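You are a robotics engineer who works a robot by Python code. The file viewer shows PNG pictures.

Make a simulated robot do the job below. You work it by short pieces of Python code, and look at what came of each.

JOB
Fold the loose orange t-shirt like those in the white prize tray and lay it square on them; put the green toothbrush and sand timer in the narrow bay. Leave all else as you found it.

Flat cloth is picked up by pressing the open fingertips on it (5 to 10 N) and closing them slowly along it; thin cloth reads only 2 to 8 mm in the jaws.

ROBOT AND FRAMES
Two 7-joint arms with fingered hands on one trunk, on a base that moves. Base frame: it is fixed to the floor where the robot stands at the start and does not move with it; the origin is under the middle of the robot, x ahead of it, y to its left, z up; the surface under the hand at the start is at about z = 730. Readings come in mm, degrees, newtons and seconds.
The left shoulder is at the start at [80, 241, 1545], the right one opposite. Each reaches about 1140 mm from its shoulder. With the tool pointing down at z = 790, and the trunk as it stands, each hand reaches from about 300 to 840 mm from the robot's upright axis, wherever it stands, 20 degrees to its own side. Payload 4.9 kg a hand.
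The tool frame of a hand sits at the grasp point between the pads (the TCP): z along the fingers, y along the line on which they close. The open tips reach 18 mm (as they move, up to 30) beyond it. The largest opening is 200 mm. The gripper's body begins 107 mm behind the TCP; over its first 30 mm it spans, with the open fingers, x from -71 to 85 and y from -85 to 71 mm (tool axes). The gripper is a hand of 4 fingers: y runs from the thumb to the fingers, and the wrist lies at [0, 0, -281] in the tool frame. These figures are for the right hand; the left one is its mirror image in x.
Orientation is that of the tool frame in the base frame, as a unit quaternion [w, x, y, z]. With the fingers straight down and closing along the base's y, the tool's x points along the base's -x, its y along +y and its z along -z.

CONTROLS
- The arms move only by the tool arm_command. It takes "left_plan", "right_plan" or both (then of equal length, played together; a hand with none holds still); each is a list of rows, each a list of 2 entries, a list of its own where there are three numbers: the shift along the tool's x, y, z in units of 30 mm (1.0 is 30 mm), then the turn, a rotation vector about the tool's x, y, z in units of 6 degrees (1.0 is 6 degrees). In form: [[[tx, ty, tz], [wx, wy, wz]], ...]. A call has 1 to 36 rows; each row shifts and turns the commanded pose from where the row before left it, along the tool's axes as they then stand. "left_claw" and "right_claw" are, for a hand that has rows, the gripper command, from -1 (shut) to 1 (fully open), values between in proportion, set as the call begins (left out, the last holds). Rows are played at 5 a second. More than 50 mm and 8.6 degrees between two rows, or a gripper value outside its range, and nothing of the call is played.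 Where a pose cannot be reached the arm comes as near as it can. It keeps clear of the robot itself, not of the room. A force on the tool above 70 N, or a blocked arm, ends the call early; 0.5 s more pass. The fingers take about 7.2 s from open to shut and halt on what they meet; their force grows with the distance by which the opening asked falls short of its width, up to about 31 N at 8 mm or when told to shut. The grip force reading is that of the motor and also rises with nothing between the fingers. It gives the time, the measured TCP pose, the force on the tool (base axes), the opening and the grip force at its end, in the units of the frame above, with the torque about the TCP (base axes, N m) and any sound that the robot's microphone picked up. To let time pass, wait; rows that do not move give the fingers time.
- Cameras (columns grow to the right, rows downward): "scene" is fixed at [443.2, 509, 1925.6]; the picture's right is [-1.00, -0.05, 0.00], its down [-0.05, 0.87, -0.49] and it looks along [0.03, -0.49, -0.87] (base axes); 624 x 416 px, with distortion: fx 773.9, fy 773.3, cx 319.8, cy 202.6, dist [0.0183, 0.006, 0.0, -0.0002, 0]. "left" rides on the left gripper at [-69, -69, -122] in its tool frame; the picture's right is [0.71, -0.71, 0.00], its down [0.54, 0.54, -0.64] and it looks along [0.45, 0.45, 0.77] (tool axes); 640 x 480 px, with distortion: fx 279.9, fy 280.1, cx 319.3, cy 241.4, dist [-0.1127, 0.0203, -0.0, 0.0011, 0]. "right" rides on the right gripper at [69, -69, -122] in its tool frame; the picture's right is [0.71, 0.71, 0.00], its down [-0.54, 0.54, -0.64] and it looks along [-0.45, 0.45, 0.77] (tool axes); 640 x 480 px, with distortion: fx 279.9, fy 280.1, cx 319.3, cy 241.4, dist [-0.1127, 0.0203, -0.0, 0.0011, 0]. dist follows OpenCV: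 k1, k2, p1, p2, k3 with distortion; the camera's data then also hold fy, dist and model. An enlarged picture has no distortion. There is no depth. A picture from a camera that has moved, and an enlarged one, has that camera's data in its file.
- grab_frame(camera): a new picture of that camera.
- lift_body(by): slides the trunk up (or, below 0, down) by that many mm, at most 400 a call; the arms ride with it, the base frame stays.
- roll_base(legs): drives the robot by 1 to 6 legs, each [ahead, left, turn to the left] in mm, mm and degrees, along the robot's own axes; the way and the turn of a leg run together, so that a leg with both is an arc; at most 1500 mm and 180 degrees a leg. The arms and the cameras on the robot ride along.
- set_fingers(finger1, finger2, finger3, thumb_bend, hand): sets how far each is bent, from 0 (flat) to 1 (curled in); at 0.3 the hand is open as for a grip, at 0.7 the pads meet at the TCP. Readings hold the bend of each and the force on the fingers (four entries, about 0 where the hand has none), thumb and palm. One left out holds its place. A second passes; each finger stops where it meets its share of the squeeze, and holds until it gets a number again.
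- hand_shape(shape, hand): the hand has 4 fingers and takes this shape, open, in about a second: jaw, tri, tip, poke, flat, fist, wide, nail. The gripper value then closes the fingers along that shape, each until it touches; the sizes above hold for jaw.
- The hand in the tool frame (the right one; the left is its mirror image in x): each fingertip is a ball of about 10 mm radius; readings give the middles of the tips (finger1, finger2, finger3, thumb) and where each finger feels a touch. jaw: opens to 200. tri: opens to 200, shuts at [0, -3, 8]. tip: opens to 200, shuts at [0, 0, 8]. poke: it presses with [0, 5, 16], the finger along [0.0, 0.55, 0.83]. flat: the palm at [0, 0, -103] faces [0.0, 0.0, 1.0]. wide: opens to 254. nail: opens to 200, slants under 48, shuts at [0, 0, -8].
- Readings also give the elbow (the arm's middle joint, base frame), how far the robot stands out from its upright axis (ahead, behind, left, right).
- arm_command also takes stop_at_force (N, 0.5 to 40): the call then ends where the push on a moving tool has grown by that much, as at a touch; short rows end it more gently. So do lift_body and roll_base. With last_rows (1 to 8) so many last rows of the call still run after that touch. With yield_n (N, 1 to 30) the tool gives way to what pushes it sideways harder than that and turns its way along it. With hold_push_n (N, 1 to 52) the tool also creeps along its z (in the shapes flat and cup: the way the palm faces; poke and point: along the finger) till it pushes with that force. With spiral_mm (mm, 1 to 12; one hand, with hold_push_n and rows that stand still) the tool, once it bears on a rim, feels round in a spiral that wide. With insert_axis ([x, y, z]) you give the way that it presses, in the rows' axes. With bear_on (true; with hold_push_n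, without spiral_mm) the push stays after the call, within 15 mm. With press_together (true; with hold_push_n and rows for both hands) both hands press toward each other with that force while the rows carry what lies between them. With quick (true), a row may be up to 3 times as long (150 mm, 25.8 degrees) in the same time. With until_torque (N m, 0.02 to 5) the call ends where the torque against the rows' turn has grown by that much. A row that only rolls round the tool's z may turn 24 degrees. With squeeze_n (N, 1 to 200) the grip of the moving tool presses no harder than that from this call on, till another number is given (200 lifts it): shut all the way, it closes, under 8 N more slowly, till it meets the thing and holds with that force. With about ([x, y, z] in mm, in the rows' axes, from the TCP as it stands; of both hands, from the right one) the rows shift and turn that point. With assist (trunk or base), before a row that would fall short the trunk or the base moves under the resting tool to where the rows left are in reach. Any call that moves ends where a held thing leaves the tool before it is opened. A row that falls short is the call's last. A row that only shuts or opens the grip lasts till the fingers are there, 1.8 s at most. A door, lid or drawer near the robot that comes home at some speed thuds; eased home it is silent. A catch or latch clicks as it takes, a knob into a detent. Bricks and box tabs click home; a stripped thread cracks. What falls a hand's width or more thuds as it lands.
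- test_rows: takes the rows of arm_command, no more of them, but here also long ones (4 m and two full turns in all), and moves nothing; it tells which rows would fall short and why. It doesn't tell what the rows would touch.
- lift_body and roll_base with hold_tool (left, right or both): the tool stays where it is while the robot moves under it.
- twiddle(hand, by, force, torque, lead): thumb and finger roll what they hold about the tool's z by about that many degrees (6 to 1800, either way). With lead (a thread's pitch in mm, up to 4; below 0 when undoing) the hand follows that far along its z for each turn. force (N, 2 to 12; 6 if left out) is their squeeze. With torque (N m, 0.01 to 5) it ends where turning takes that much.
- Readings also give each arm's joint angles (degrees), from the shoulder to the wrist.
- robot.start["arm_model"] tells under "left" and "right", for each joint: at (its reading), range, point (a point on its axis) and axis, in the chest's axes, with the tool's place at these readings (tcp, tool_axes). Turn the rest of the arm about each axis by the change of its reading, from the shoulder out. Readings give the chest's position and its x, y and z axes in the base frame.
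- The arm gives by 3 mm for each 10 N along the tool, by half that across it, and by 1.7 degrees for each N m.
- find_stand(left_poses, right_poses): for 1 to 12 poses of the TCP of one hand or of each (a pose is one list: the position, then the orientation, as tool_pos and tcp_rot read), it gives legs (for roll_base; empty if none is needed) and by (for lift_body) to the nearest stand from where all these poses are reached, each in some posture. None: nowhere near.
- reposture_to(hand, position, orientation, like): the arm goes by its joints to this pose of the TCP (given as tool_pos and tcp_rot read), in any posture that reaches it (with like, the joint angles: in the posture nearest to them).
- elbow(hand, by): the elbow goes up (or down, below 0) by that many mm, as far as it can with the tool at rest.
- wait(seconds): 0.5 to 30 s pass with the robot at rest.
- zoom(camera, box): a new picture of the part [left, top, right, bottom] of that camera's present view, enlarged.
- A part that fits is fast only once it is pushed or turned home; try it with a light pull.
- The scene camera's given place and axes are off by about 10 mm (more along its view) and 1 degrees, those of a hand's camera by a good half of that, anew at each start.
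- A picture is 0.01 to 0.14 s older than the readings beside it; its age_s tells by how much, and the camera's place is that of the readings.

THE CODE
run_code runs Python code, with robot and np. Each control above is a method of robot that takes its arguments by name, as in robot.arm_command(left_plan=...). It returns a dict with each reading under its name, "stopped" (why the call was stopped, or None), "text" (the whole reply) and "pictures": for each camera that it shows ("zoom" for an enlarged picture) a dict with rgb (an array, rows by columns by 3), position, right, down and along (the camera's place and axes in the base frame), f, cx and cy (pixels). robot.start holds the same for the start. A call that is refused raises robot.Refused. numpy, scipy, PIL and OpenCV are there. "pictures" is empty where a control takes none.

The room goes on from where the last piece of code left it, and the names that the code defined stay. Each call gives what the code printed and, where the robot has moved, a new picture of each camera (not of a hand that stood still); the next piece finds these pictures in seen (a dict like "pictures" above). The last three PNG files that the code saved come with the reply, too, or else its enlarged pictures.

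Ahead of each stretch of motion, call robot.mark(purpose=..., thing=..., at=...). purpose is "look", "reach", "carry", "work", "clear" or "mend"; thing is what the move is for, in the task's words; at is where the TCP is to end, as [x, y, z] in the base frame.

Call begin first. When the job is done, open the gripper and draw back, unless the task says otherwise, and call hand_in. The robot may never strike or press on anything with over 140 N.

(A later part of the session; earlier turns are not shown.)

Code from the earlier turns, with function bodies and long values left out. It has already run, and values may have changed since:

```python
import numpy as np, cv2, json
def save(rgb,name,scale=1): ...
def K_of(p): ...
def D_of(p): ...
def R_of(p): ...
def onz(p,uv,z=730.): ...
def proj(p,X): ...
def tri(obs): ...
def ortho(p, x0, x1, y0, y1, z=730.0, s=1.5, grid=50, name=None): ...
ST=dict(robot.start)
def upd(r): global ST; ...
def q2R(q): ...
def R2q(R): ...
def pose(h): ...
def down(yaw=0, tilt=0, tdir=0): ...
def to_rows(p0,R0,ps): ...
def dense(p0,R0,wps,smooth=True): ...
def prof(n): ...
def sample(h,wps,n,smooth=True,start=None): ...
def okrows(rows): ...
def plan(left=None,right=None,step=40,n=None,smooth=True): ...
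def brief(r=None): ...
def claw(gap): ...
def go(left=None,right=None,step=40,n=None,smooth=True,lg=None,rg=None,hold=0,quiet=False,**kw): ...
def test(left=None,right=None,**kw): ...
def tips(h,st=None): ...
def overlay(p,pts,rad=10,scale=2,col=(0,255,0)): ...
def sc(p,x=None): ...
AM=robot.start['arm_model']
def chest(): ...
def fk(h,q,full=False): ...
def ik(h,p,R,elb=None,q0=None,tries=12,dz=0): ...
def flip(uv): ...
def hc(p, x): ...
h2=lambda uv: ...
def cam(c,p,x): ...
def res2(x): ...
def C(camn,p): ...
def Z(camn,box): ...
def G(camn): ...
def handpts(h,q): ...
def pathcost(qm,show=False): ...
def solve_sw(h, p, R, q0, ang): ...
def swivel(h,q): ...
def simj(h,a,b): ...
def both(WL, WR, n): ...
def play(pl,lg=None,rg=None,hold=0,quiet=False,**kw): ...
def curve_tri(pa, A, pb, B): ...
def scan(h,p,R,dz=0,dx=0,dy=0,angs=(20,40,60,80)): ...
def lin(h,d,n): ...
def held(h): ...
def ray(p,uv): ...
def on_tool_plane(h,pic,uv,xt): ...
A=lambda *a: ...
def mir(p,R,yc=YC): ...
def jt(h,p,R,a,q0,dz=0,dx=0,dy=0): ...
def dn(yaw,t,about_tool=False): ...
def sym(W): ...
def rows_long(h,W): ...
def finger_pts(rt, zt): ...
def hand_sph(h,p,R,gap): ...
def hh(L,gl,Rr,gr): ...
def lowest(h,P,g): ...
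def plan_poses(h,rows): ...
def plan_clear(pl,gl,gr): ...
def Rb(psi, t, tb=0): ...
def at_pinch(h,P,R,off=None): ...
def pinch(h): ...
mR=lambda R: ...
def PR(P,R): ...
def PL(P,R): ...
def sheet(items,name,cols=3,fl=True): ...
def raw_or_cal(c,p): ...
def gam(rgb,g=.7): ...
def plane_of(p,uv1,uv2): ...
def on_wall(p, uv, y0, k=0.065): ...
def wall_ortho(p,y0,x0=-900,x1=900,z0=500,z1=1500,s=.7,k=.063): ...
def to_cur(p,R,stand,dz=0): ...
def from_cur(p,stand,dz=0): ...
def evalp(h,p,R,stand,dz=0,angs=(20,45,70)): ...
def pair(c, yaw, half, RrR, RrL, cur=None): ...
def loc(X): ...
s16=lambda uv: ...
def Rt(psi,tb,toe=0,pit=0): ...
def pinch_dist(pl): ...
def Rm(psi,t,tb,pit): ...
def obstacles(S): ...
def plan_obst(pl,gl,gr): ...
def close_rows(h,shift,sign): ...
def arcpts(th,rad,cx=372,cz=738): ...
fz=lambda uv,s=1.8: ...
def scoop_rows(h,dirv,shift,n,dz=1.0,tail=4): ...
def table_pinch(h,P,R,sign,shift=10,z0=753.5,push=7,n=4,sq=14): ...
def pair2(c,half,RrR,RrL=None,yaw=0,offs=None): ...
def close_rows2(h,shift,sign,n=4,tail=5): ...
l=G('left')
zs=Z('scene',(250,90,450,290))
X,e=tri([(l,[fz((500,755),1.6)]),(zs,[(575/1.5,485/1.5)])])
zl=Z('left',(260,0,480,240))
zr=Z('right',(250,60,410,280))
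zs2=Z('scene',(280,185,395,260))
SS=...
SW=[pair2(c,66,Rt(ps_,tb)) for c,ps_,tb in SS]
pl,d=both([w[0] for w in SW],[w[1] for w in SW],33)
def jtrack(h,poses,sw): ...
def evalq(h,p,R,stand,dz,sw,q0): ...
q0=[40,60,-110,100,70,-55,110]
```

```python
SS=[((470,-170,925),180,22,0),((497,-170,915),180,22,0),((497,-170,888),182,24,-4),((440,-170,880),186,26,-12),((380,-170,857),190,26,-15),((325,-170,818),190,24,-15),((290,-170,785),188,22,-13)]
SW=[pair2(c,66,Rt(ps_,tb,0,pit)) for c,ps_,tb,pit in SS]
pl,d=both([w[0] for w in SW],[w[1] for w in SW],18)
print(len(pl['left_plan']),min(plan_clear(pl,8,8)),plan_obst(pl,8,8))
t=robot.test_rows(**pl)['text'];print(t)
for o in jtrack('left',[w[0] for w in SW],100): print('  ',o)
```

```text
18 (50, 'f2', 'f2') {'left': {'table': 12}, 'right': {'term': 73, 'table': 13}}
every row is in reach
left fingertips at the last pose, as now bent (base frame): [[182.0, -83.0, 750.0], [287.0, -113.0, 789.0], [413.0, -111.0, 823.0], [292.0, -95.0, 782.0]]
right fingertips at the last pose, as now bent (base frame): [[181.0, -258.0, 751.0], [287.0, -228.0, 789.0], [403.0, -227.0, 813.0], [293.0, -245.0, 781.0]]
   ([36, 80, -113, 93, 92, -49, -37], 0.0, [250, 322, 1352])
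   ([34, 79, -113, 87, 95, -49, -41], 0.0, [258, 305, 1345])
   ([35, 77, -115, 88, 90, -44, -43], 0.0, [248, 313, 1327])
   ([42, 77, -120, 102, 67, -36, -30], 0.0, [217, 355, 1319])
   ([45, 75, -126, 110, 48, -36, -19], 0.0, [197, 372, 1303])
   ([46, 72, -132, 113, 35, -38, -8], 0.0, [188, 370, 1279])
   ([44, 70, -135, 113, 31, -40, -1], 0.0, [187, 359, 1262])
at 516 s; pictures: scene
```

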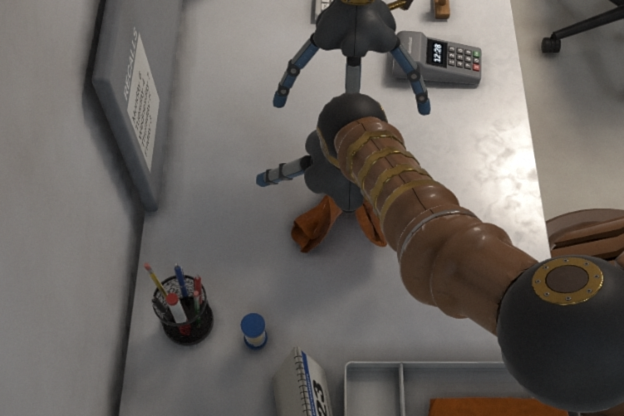

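```python
robot.mark(purpose='mend',thing='orange t-shirt whose right hem corner slipped out',at=[290,-170,790])
pl,d=both([w[0] for w in SW[:5]],[w[1] for w in SW[:5]],13)
play(pl);print(held('left'),held('right'),pinch('left').round(),pinch('right').round())
rr=G('right');l=G('left')
save(gam(np.rot90(rr['rgb'],2),0.65),'r.png',1.6);save(gam(np.rot90(l['rgb'],2),0.8),'l.png',1.6)
zs=Z('scene',(250,110,450,290));save(gam(zs['rgb'],0.65),'zs.png',1.5)
```

```text
left p [381.  -94.5 859.8] z [ 0.23 -0.44 -0.87] y [-0.27 -0.89  0.37] F [0.4, 1.5, 0.2] gap 9.6 grip 16.2 J [45.5, 75.1, -126.2, 110.7, 47.2, -35.3, -17.2] elb [196.0, 373.0, 1307.0]
right p [ 381.5 -244.8  859.6] z [ 0.22  0.44 -0.87] y [-0.28  0.88  0.37] F [-0.1, 0.2, -0.3] gap 7.4 grip 15.7 J [51.7, 74.5, -125.8, 111.0, 52.5, -35.4, -27.3] elb [164.0, -701.0, 1303.0]
t 518.6 stopped None chest [-199.9, -148.3, 1445.2]
  > left joints allow a turn about the tool's z of: [210.0, -320.0]
  > right joints allow a turn about the tool's z of: [310.0, -210.0]
(18.9, [1.0, 18.0, 5.0], [-0.0, -1.0, 5.0], 16.2) (20.4, [-0.0, 18.0, 6.0], [0.0, -3.0, 8.0], 15.7) [ 380. -105.  858.] [ 381. -235.  856.]
at 520 s; pictures: scene, right, left, r.png, l.png, zs.png
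```

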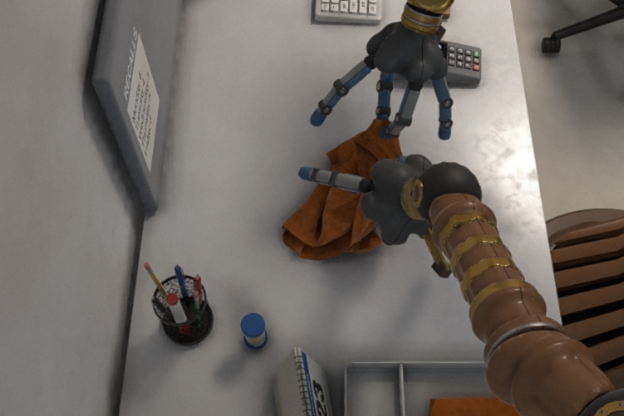

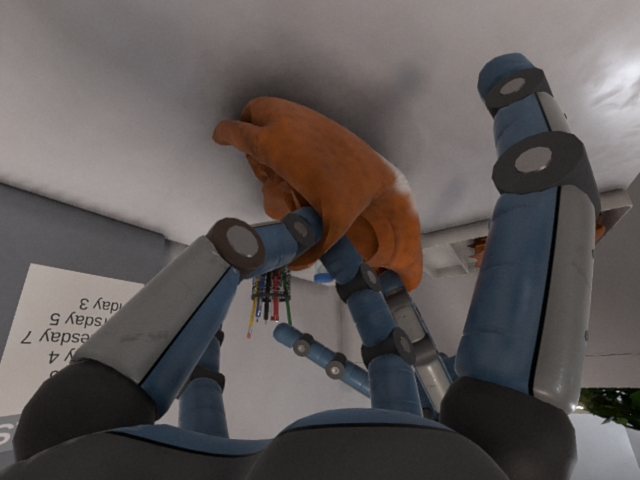

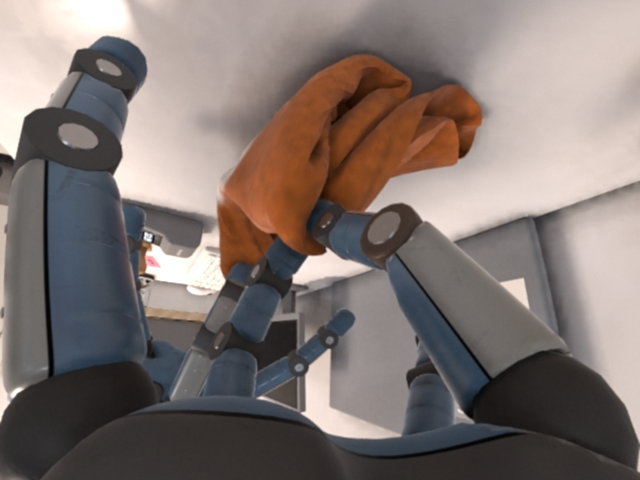

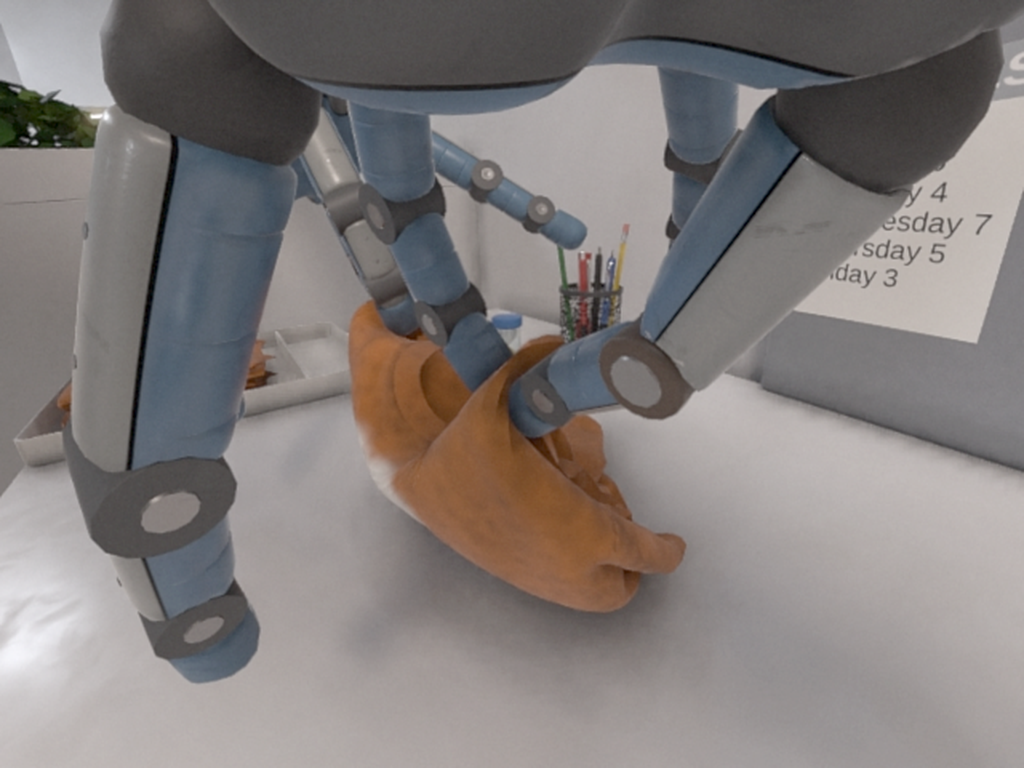

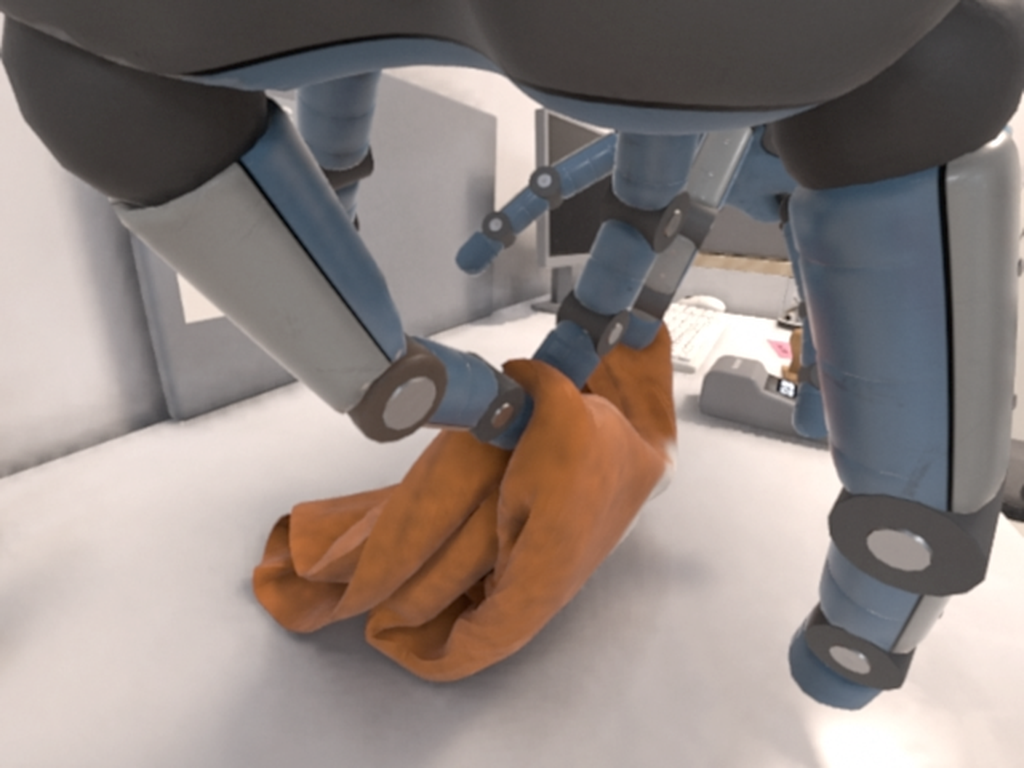

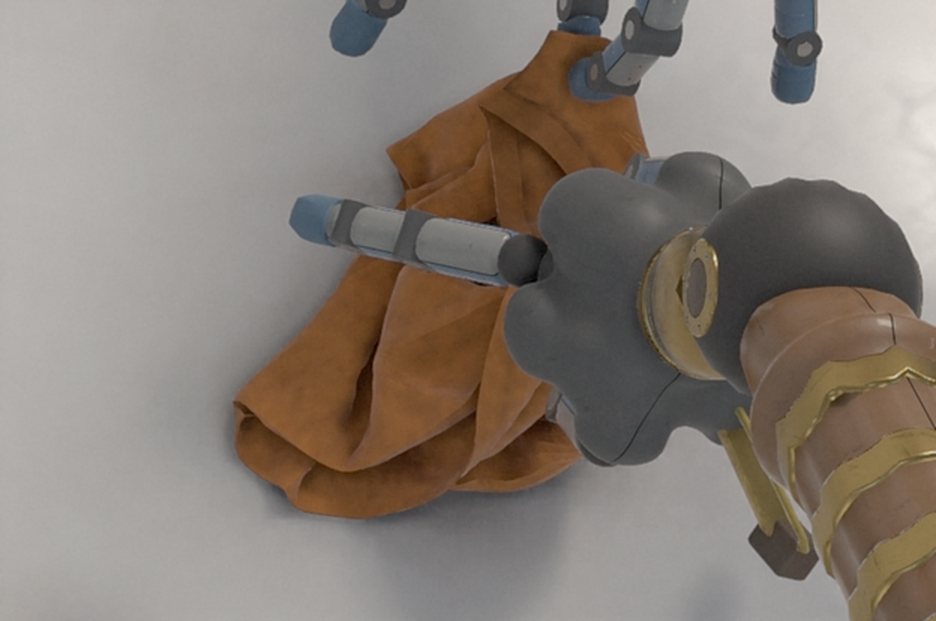

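```python
SS2=[((322,-170,820),190,24,-15),((278,-170,787),188,22,-13)]
SW=[pair2(c,66,Rt(ps_,tb,0,pit)) for c,ps_,tb,pit in SS2]
pl,d=both([w[0] for w in SW],[w[1] for w in SW],7)
print(plan_obst(pl,8,8),robot.test_rows(**pl)['text'].split('\n')[0])
play(pl);print(held('left'),held('right'),pinch('left').round(),pinch('right').round())
rr=G('right');l=G('left')
save(gam(np.rot90(rr['rgb'],2),0.65),'r.png',1.6);save(gam(np.rot90(l['rgb'],2),0.8),'l.png',1.6)
zs=Z('scene',(280,110,480,290));save(gam(zs['rgb'],0.65),'zs.png',1.5)
```

```text
{'left': {'table': 13}, 'right': {'term': 74, 'table': 15}} every row is in reach
left p [278.4 -93.7 788.6] z [ 0.21 -0.37 -0.9 ] y [-0.23 -0.92  0.33] F [0.9, 0.7, 1.3] gap 9.6 grip 15.9 J [50.6, 64.6, -133.1, 114.8, 31.7, -44.7, -9.6] elb [145.0, 377.0, 1228.0]
right p [ 278.3 -245.6  790.6] z [ 0.21  0.38 -0.9 ] y [-0.23  0.92  0.33] F [-1.1, -2.1, 0.8] gap 7.4 grip 16.0 J [59.4, 63.8, -133.6, 116.0, 34.2, -44.3, -19.0] elb [98.0, -708.0, 1222.0]
t 524.1 stopped None chest [-201.0, -148.5, 1445.1]
  > left joints allow a turn about the tool's z of: [200.0, -240.0]
  > right joints allow a turn about the tool's z of: [240.0, -190.0]
(18.9, [1.0, 18.0, 5.0], [-0.0, -1.0, 5.0], 15.9) (19.9, [0.0, 17.0, 5.0], [0.0, -3.0, 8.0], 16.0) [ 278. -104.  787.] [ 278. -237.  787.]
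at 526 s; pictures: scene, right, left, r.png, l.png, zs.png
```

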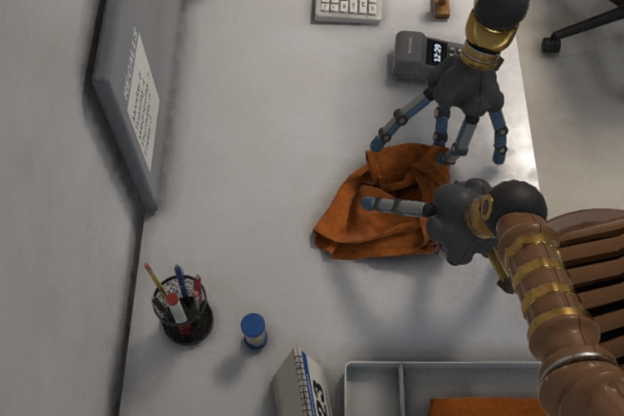

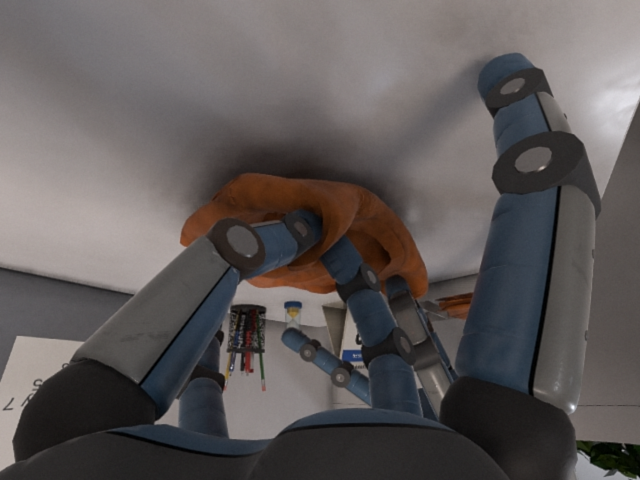

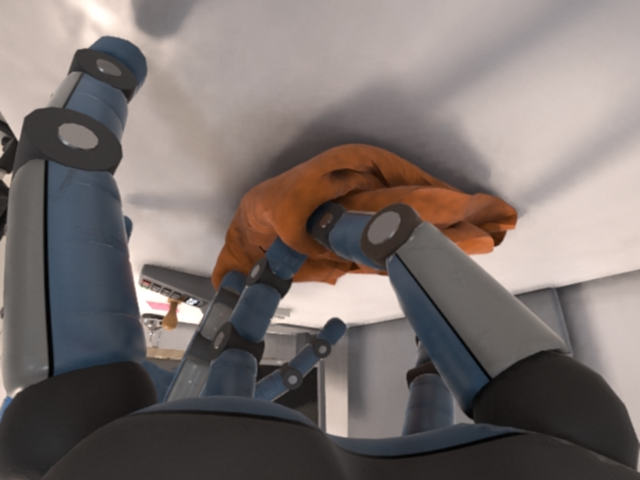

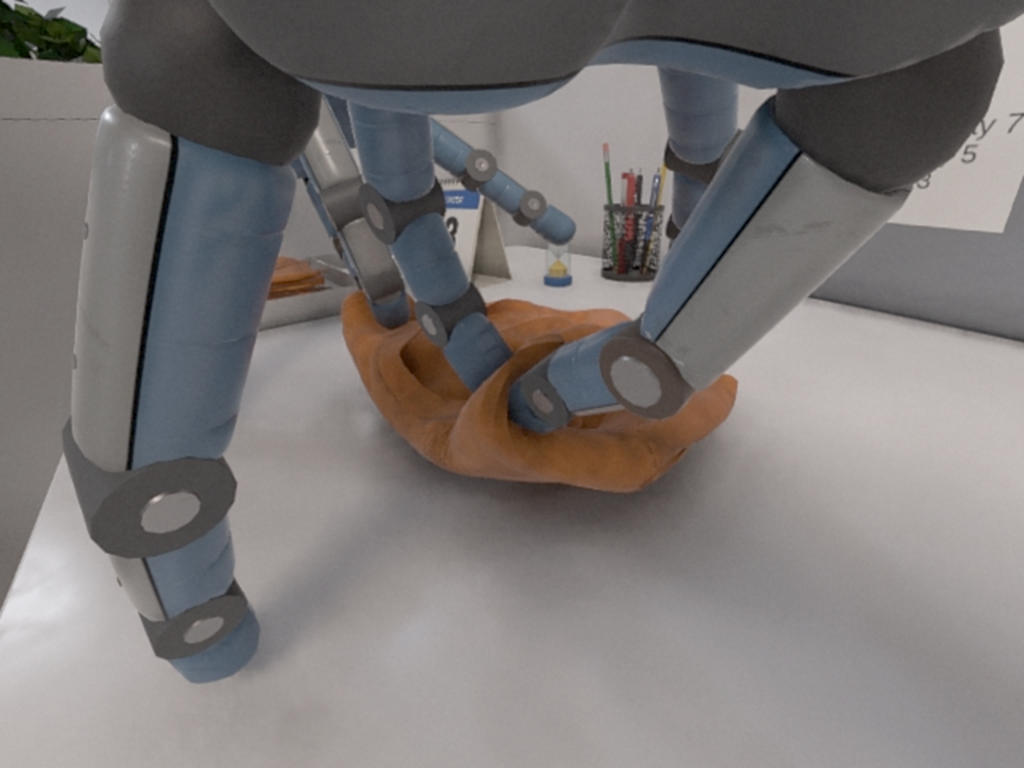

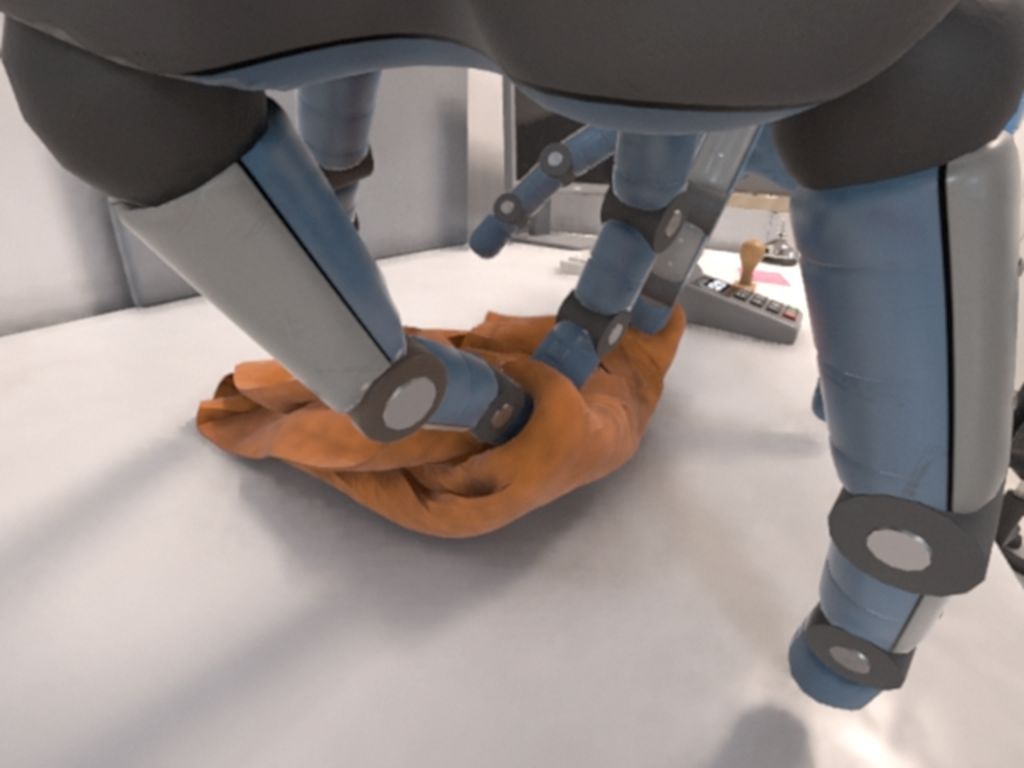

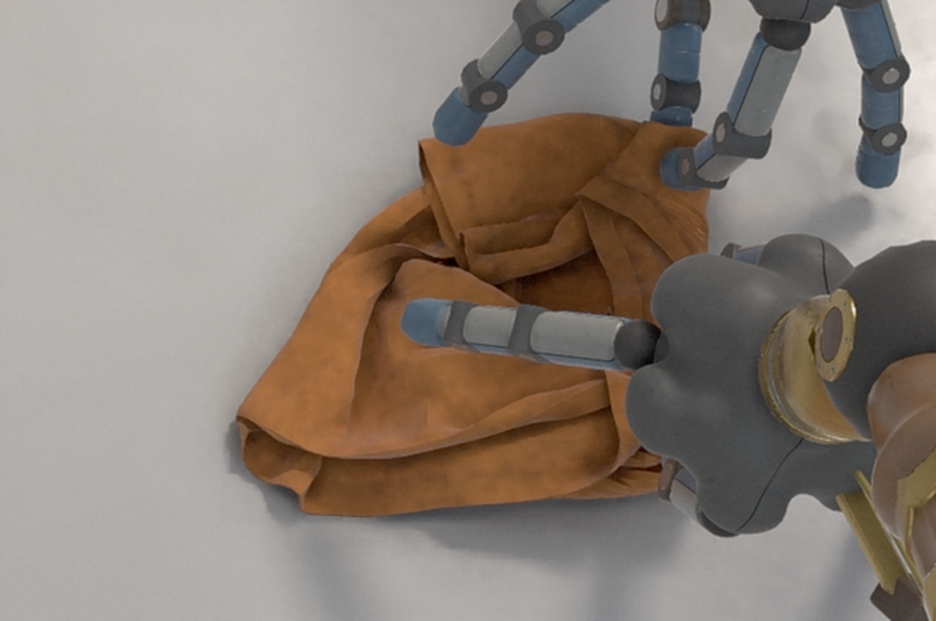

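```python
R1=Rt(188,22,0,-13)
P=[pair2((278-7*(i+1),-170,787),66+1.0*i,R1) for i in range(5)]
P+=[pair2((232,-170,792),74,R1),pair2((226,-170,806),82,Rt(186,21,0,-10)),pair2((228,-170,830),96,Rt(184,19,0,-6)),pair2((236,-170,855),114,Rt(182,16,0,-3)),pair2((246,-170,874),132,Rt(180,14,0,0)),pair2((254,-170,884),144,Rt(180,12,0,0)),pair2((257,-170,887),148,Rt(180,12,0,0))]
pl={'left_plan':to_rows(*pose('left'),[w[0] for w in P]),'right_plan':to_rows(*pose('right'),[w[1] for w in P])}
print(okrows(pl['left_plan']),min(plan_clear(pl,26,26)),plan_obst(pl,26,26))
t=robot.test_rows(**pl)['text'];print(t.split('\n')[0])
for o in jtrack('left',[P[i][0] for i in(4,6,8,11)],85): print('  ',o)
```

```text
True (45, 'f2', 'f2') {'left': {'table': 19}, 'right': {'term': 72, 'table': 20}}
every row is in reach
   ([56, 61, -135, 118, 29, -48, -12], 0.0, [107, 390, 1203])
   ([58, 62, -134, 121, 34, -51, -12], 0.0, [101, 402, 1213])
   ([58, 66, -126, 124, 50, -61, -14], 0.0, [112, 414, 1242])
   ([59, 68, -120, 124, 59, -68, -17], 0.0, [115, 424, 1262])
at 528 s; pictures: scene
```

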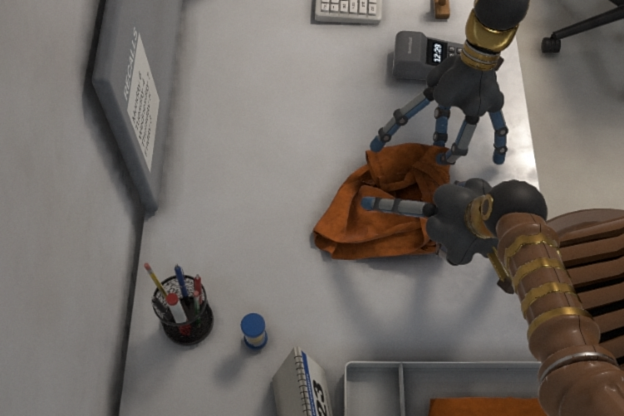

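```python
robot.mark(purpose='clear',thing='shoulders of the orange t-shirt',at=[257,-170,887])
play(pl,lg=28,rg=28)
rr=G('right');l=G('left')
save(gam(np.rot90(rr['rgb'],2),0.65),'r.png',1.6);save(gam(np.rot90(l['rgb'],2),0.8),'l.png',1.6)
zs=Z('scene',(290,110,510,290));save(gam(zs['rgb'],0.65),'zs.png',1.5)
```

```text
left p [256.3 -11.9 890.6] z [ 0.   -0.21 -0.98] y [ 0.01 -0.98  0.21] F [-0.7, 0.5, 0.0] gap 28.2 grip 0.1 J [51.8, 79.6, -126.1, 125.0, 60.4, -56.4, -7.6] elb [169.0, 414.0, 1340.0]
right p [ 257.6 -326.8  891.8] z [-0.    0.21 -0.98] y [0.01 0.98 0.21] F [-1.3, -1.5, -1.0] gap 29.4 grip 0.2 J [58.9, 79.0, -125.7, 125.2, 62.3, -57.2, -15.3] elb [127.0, -744.0, 1336.0]
t 531.2 stopped None chest [-200.7, -148.6, 1444.6]
  > left joints allow a turn about the tool's z of: [190.0, -230.0]
  > right joints allow a turn about the tool's z of: [240.0, -180.0]
at 532 s; pictures: scene, right, left, r.png, l.png, zs.png
```

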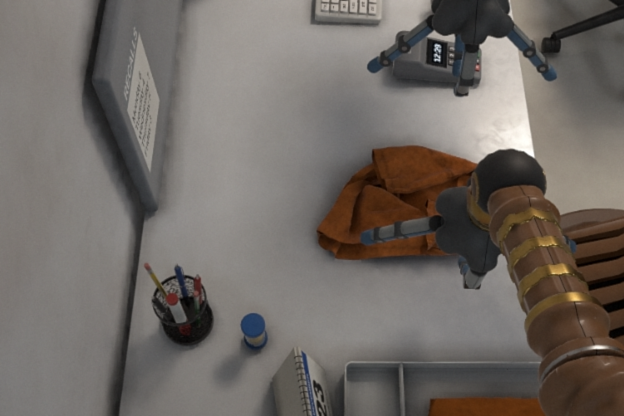

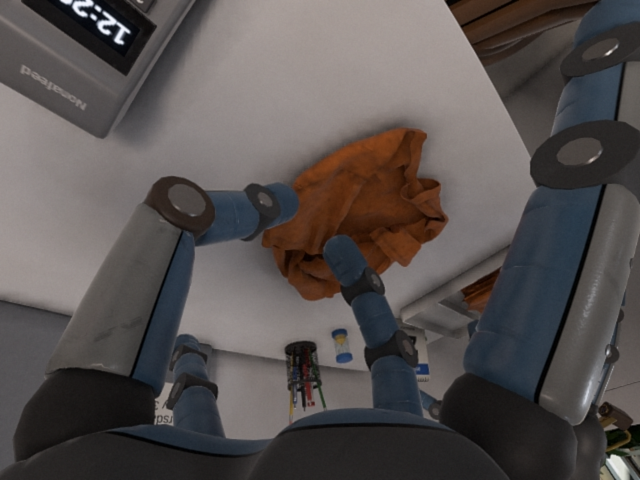

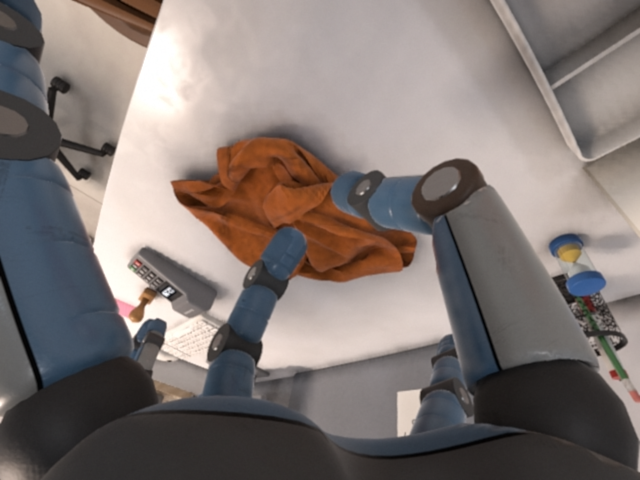

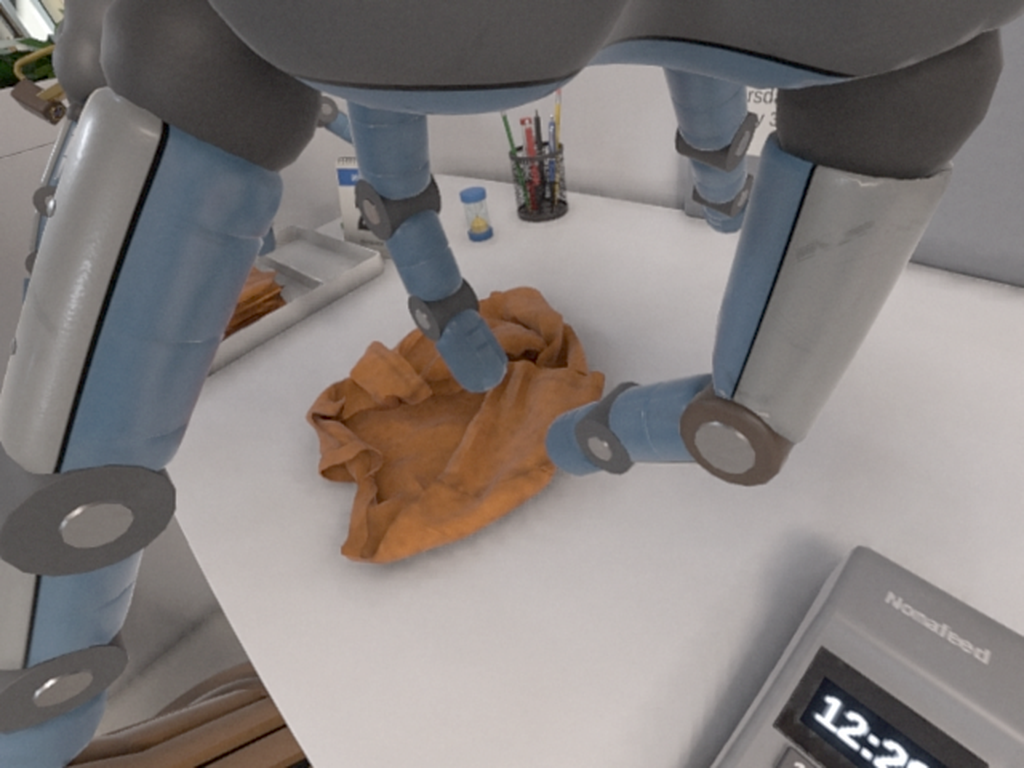

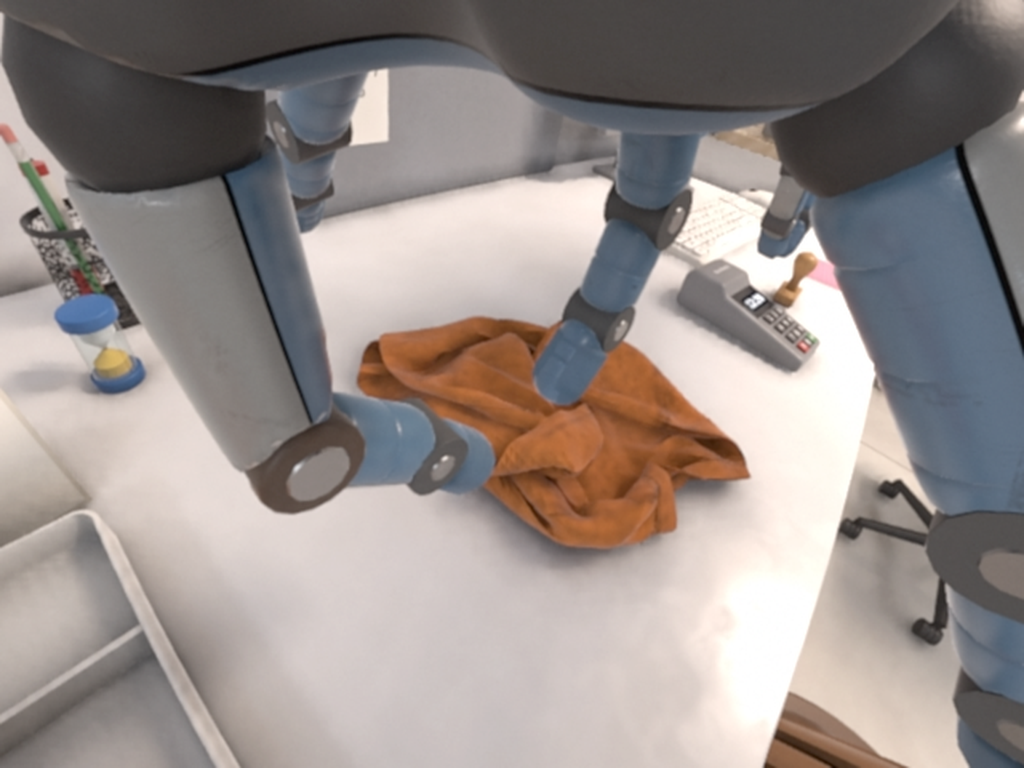

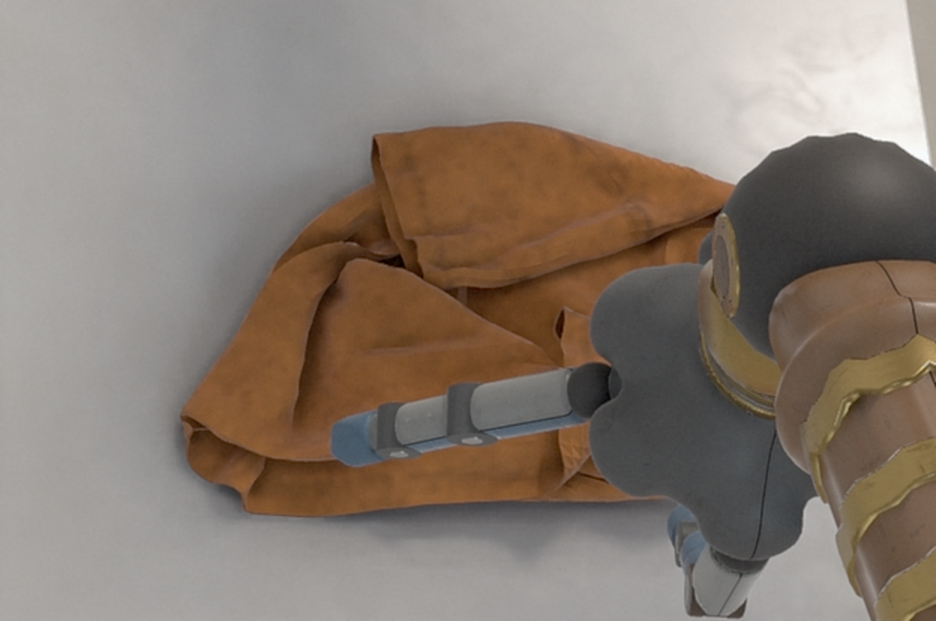

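```python
import linecache, inspect
brief()
pS=G('scene');pL=G('left');pR=G('right')
c=proj(pS,[(340,-160,740)])[0];print(c)
zS=Z('scene',[c[0]-150,c[1]-110,c[0]+150,c[1]+110])
save(gam(zS['rgb']),'a.png',1.8)
save(gam(pL['rgb'][::-1,::-1]),'b.png',1.8)
save(gam(pR['rgb'][::-1,::-1]),'c.png',1.8)
```

```text
left p [256.3 -11.9 890.6] z [ 0.   -0.21 -0.98] y [ 0.01 -0.98  0.21] F [-0.7, 0.5, 0.0] gap 28.2 grip 0.1 J [51.8, 79.6, -126.1, 125.0, 60.4, -56.4, -7.6] elb [169.0, 414.0, 1340.0]
right p [ 257.6 -326.8  891.8] z [-0.    0.21 -0.98] y [0.01 0.98 0.21] F [-1.3, -1.5, -1.0] gap 29.4 grip 0.2 J [58.9, 79.0, -125.7, 125.2, 62.3, -57.2, -15.3] elb [127.0, -744.0, 1336.0]
t 531.2 stopped None chest [-200.7, -148.6, 1444.6]
[402.12365382 203.46737645]
at 532 s; pictures: a.png, b.png, c.png
```

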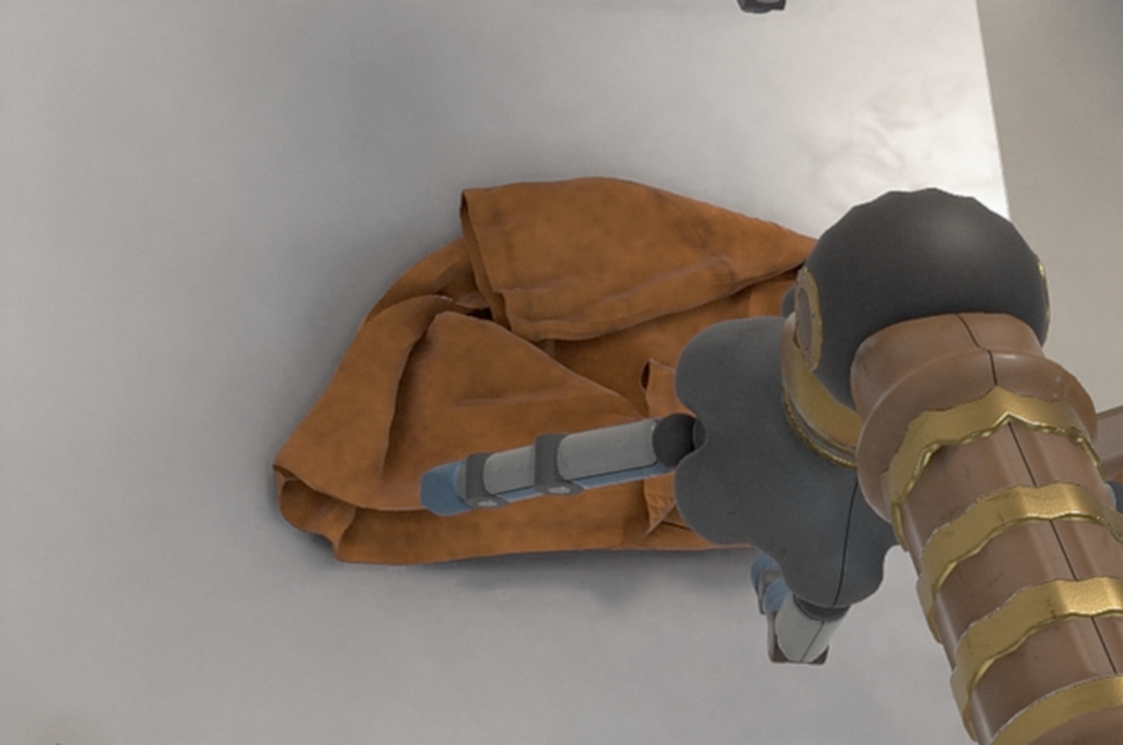

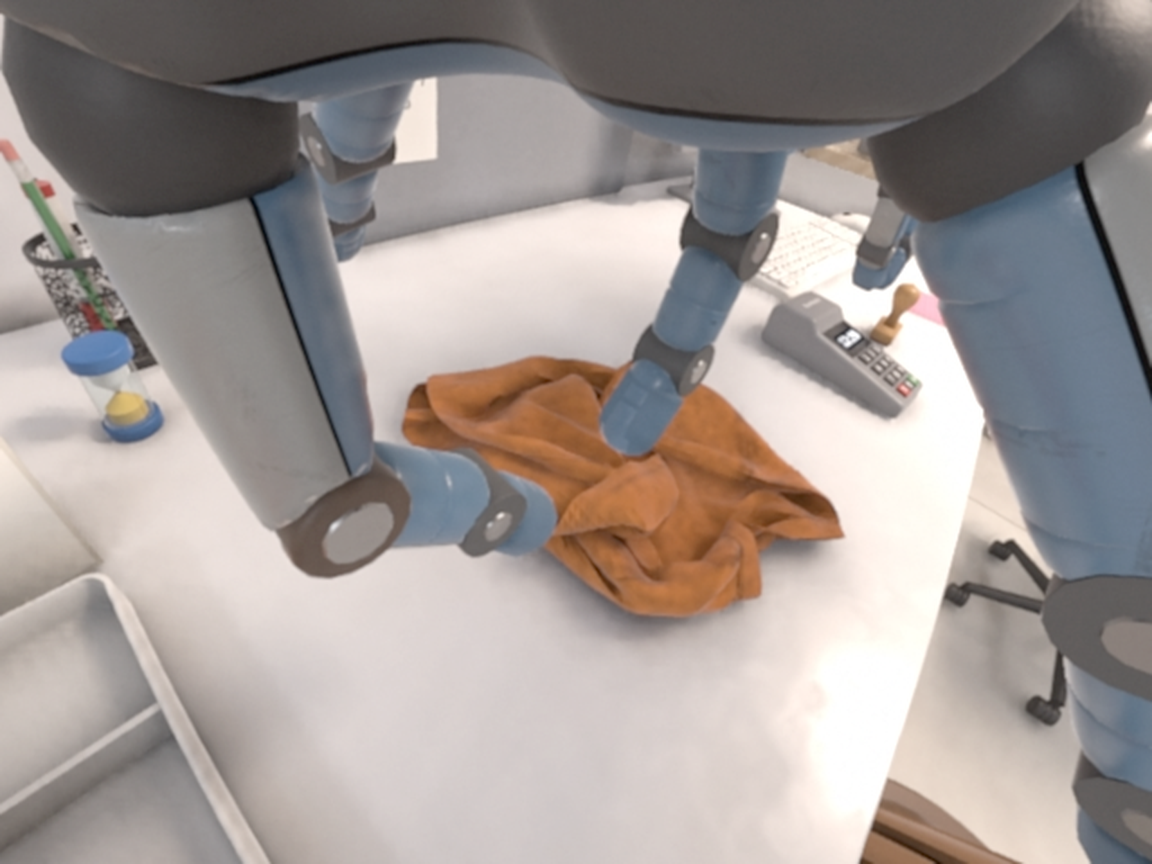

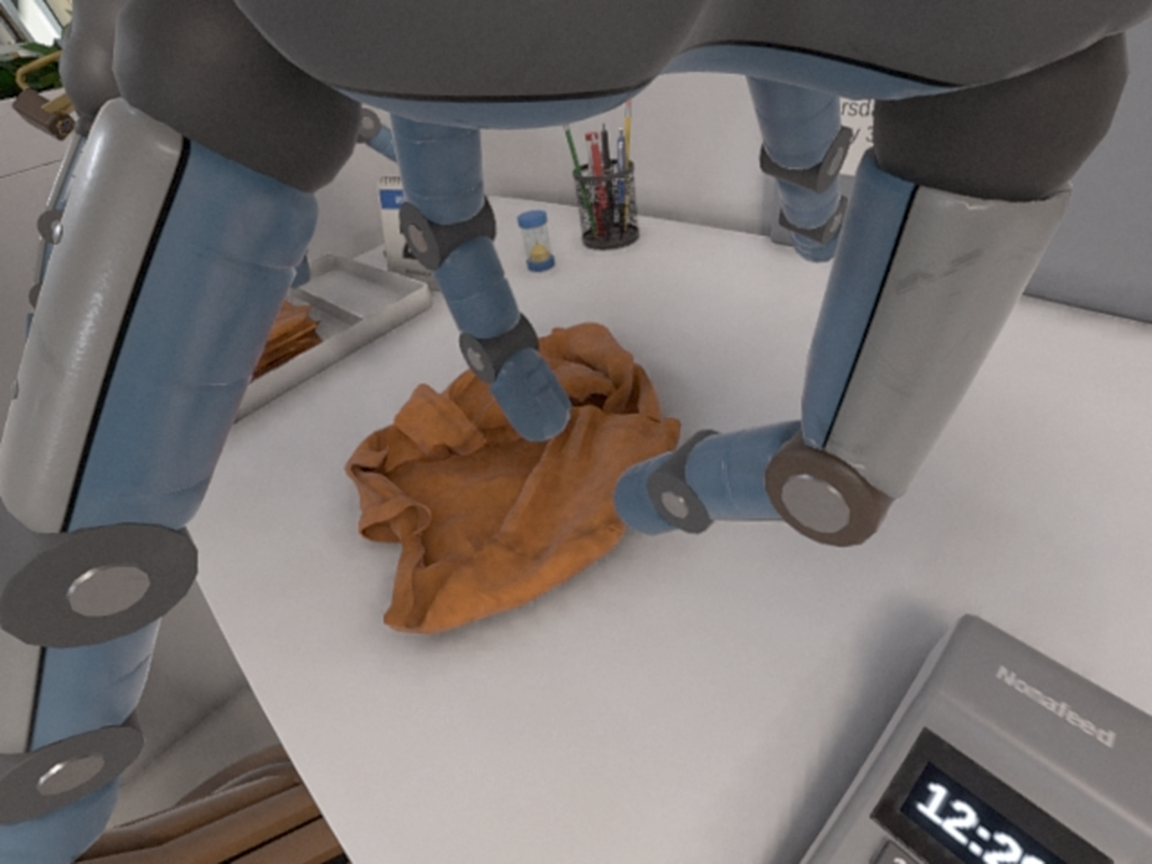

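```python
a=fz((880,640));b=fz((380,320))
zL=Z('left',[a[0],a[1],b[0],b[1]])
a=fz((720,660));b=fz((320,300))
zR=Z('right',[a[0],a[1],b[0],b[1]])
print(zL['rgb'].shape,zR['rgb'].shape)
save(gam(zL['rgb'][::-1,::-1],.9),'a.png',2)
save(gam(zR['rgb'][::-1,::-1],.7),'b.png',2)
save(gam(ortho(zS,150,550,-320,20,z=742,s=2.5)),'c.png')
```

```text
(480, 640, 3) (480, 640, 3)
at 532 s; pictures: a.png, b.png, c.png
```

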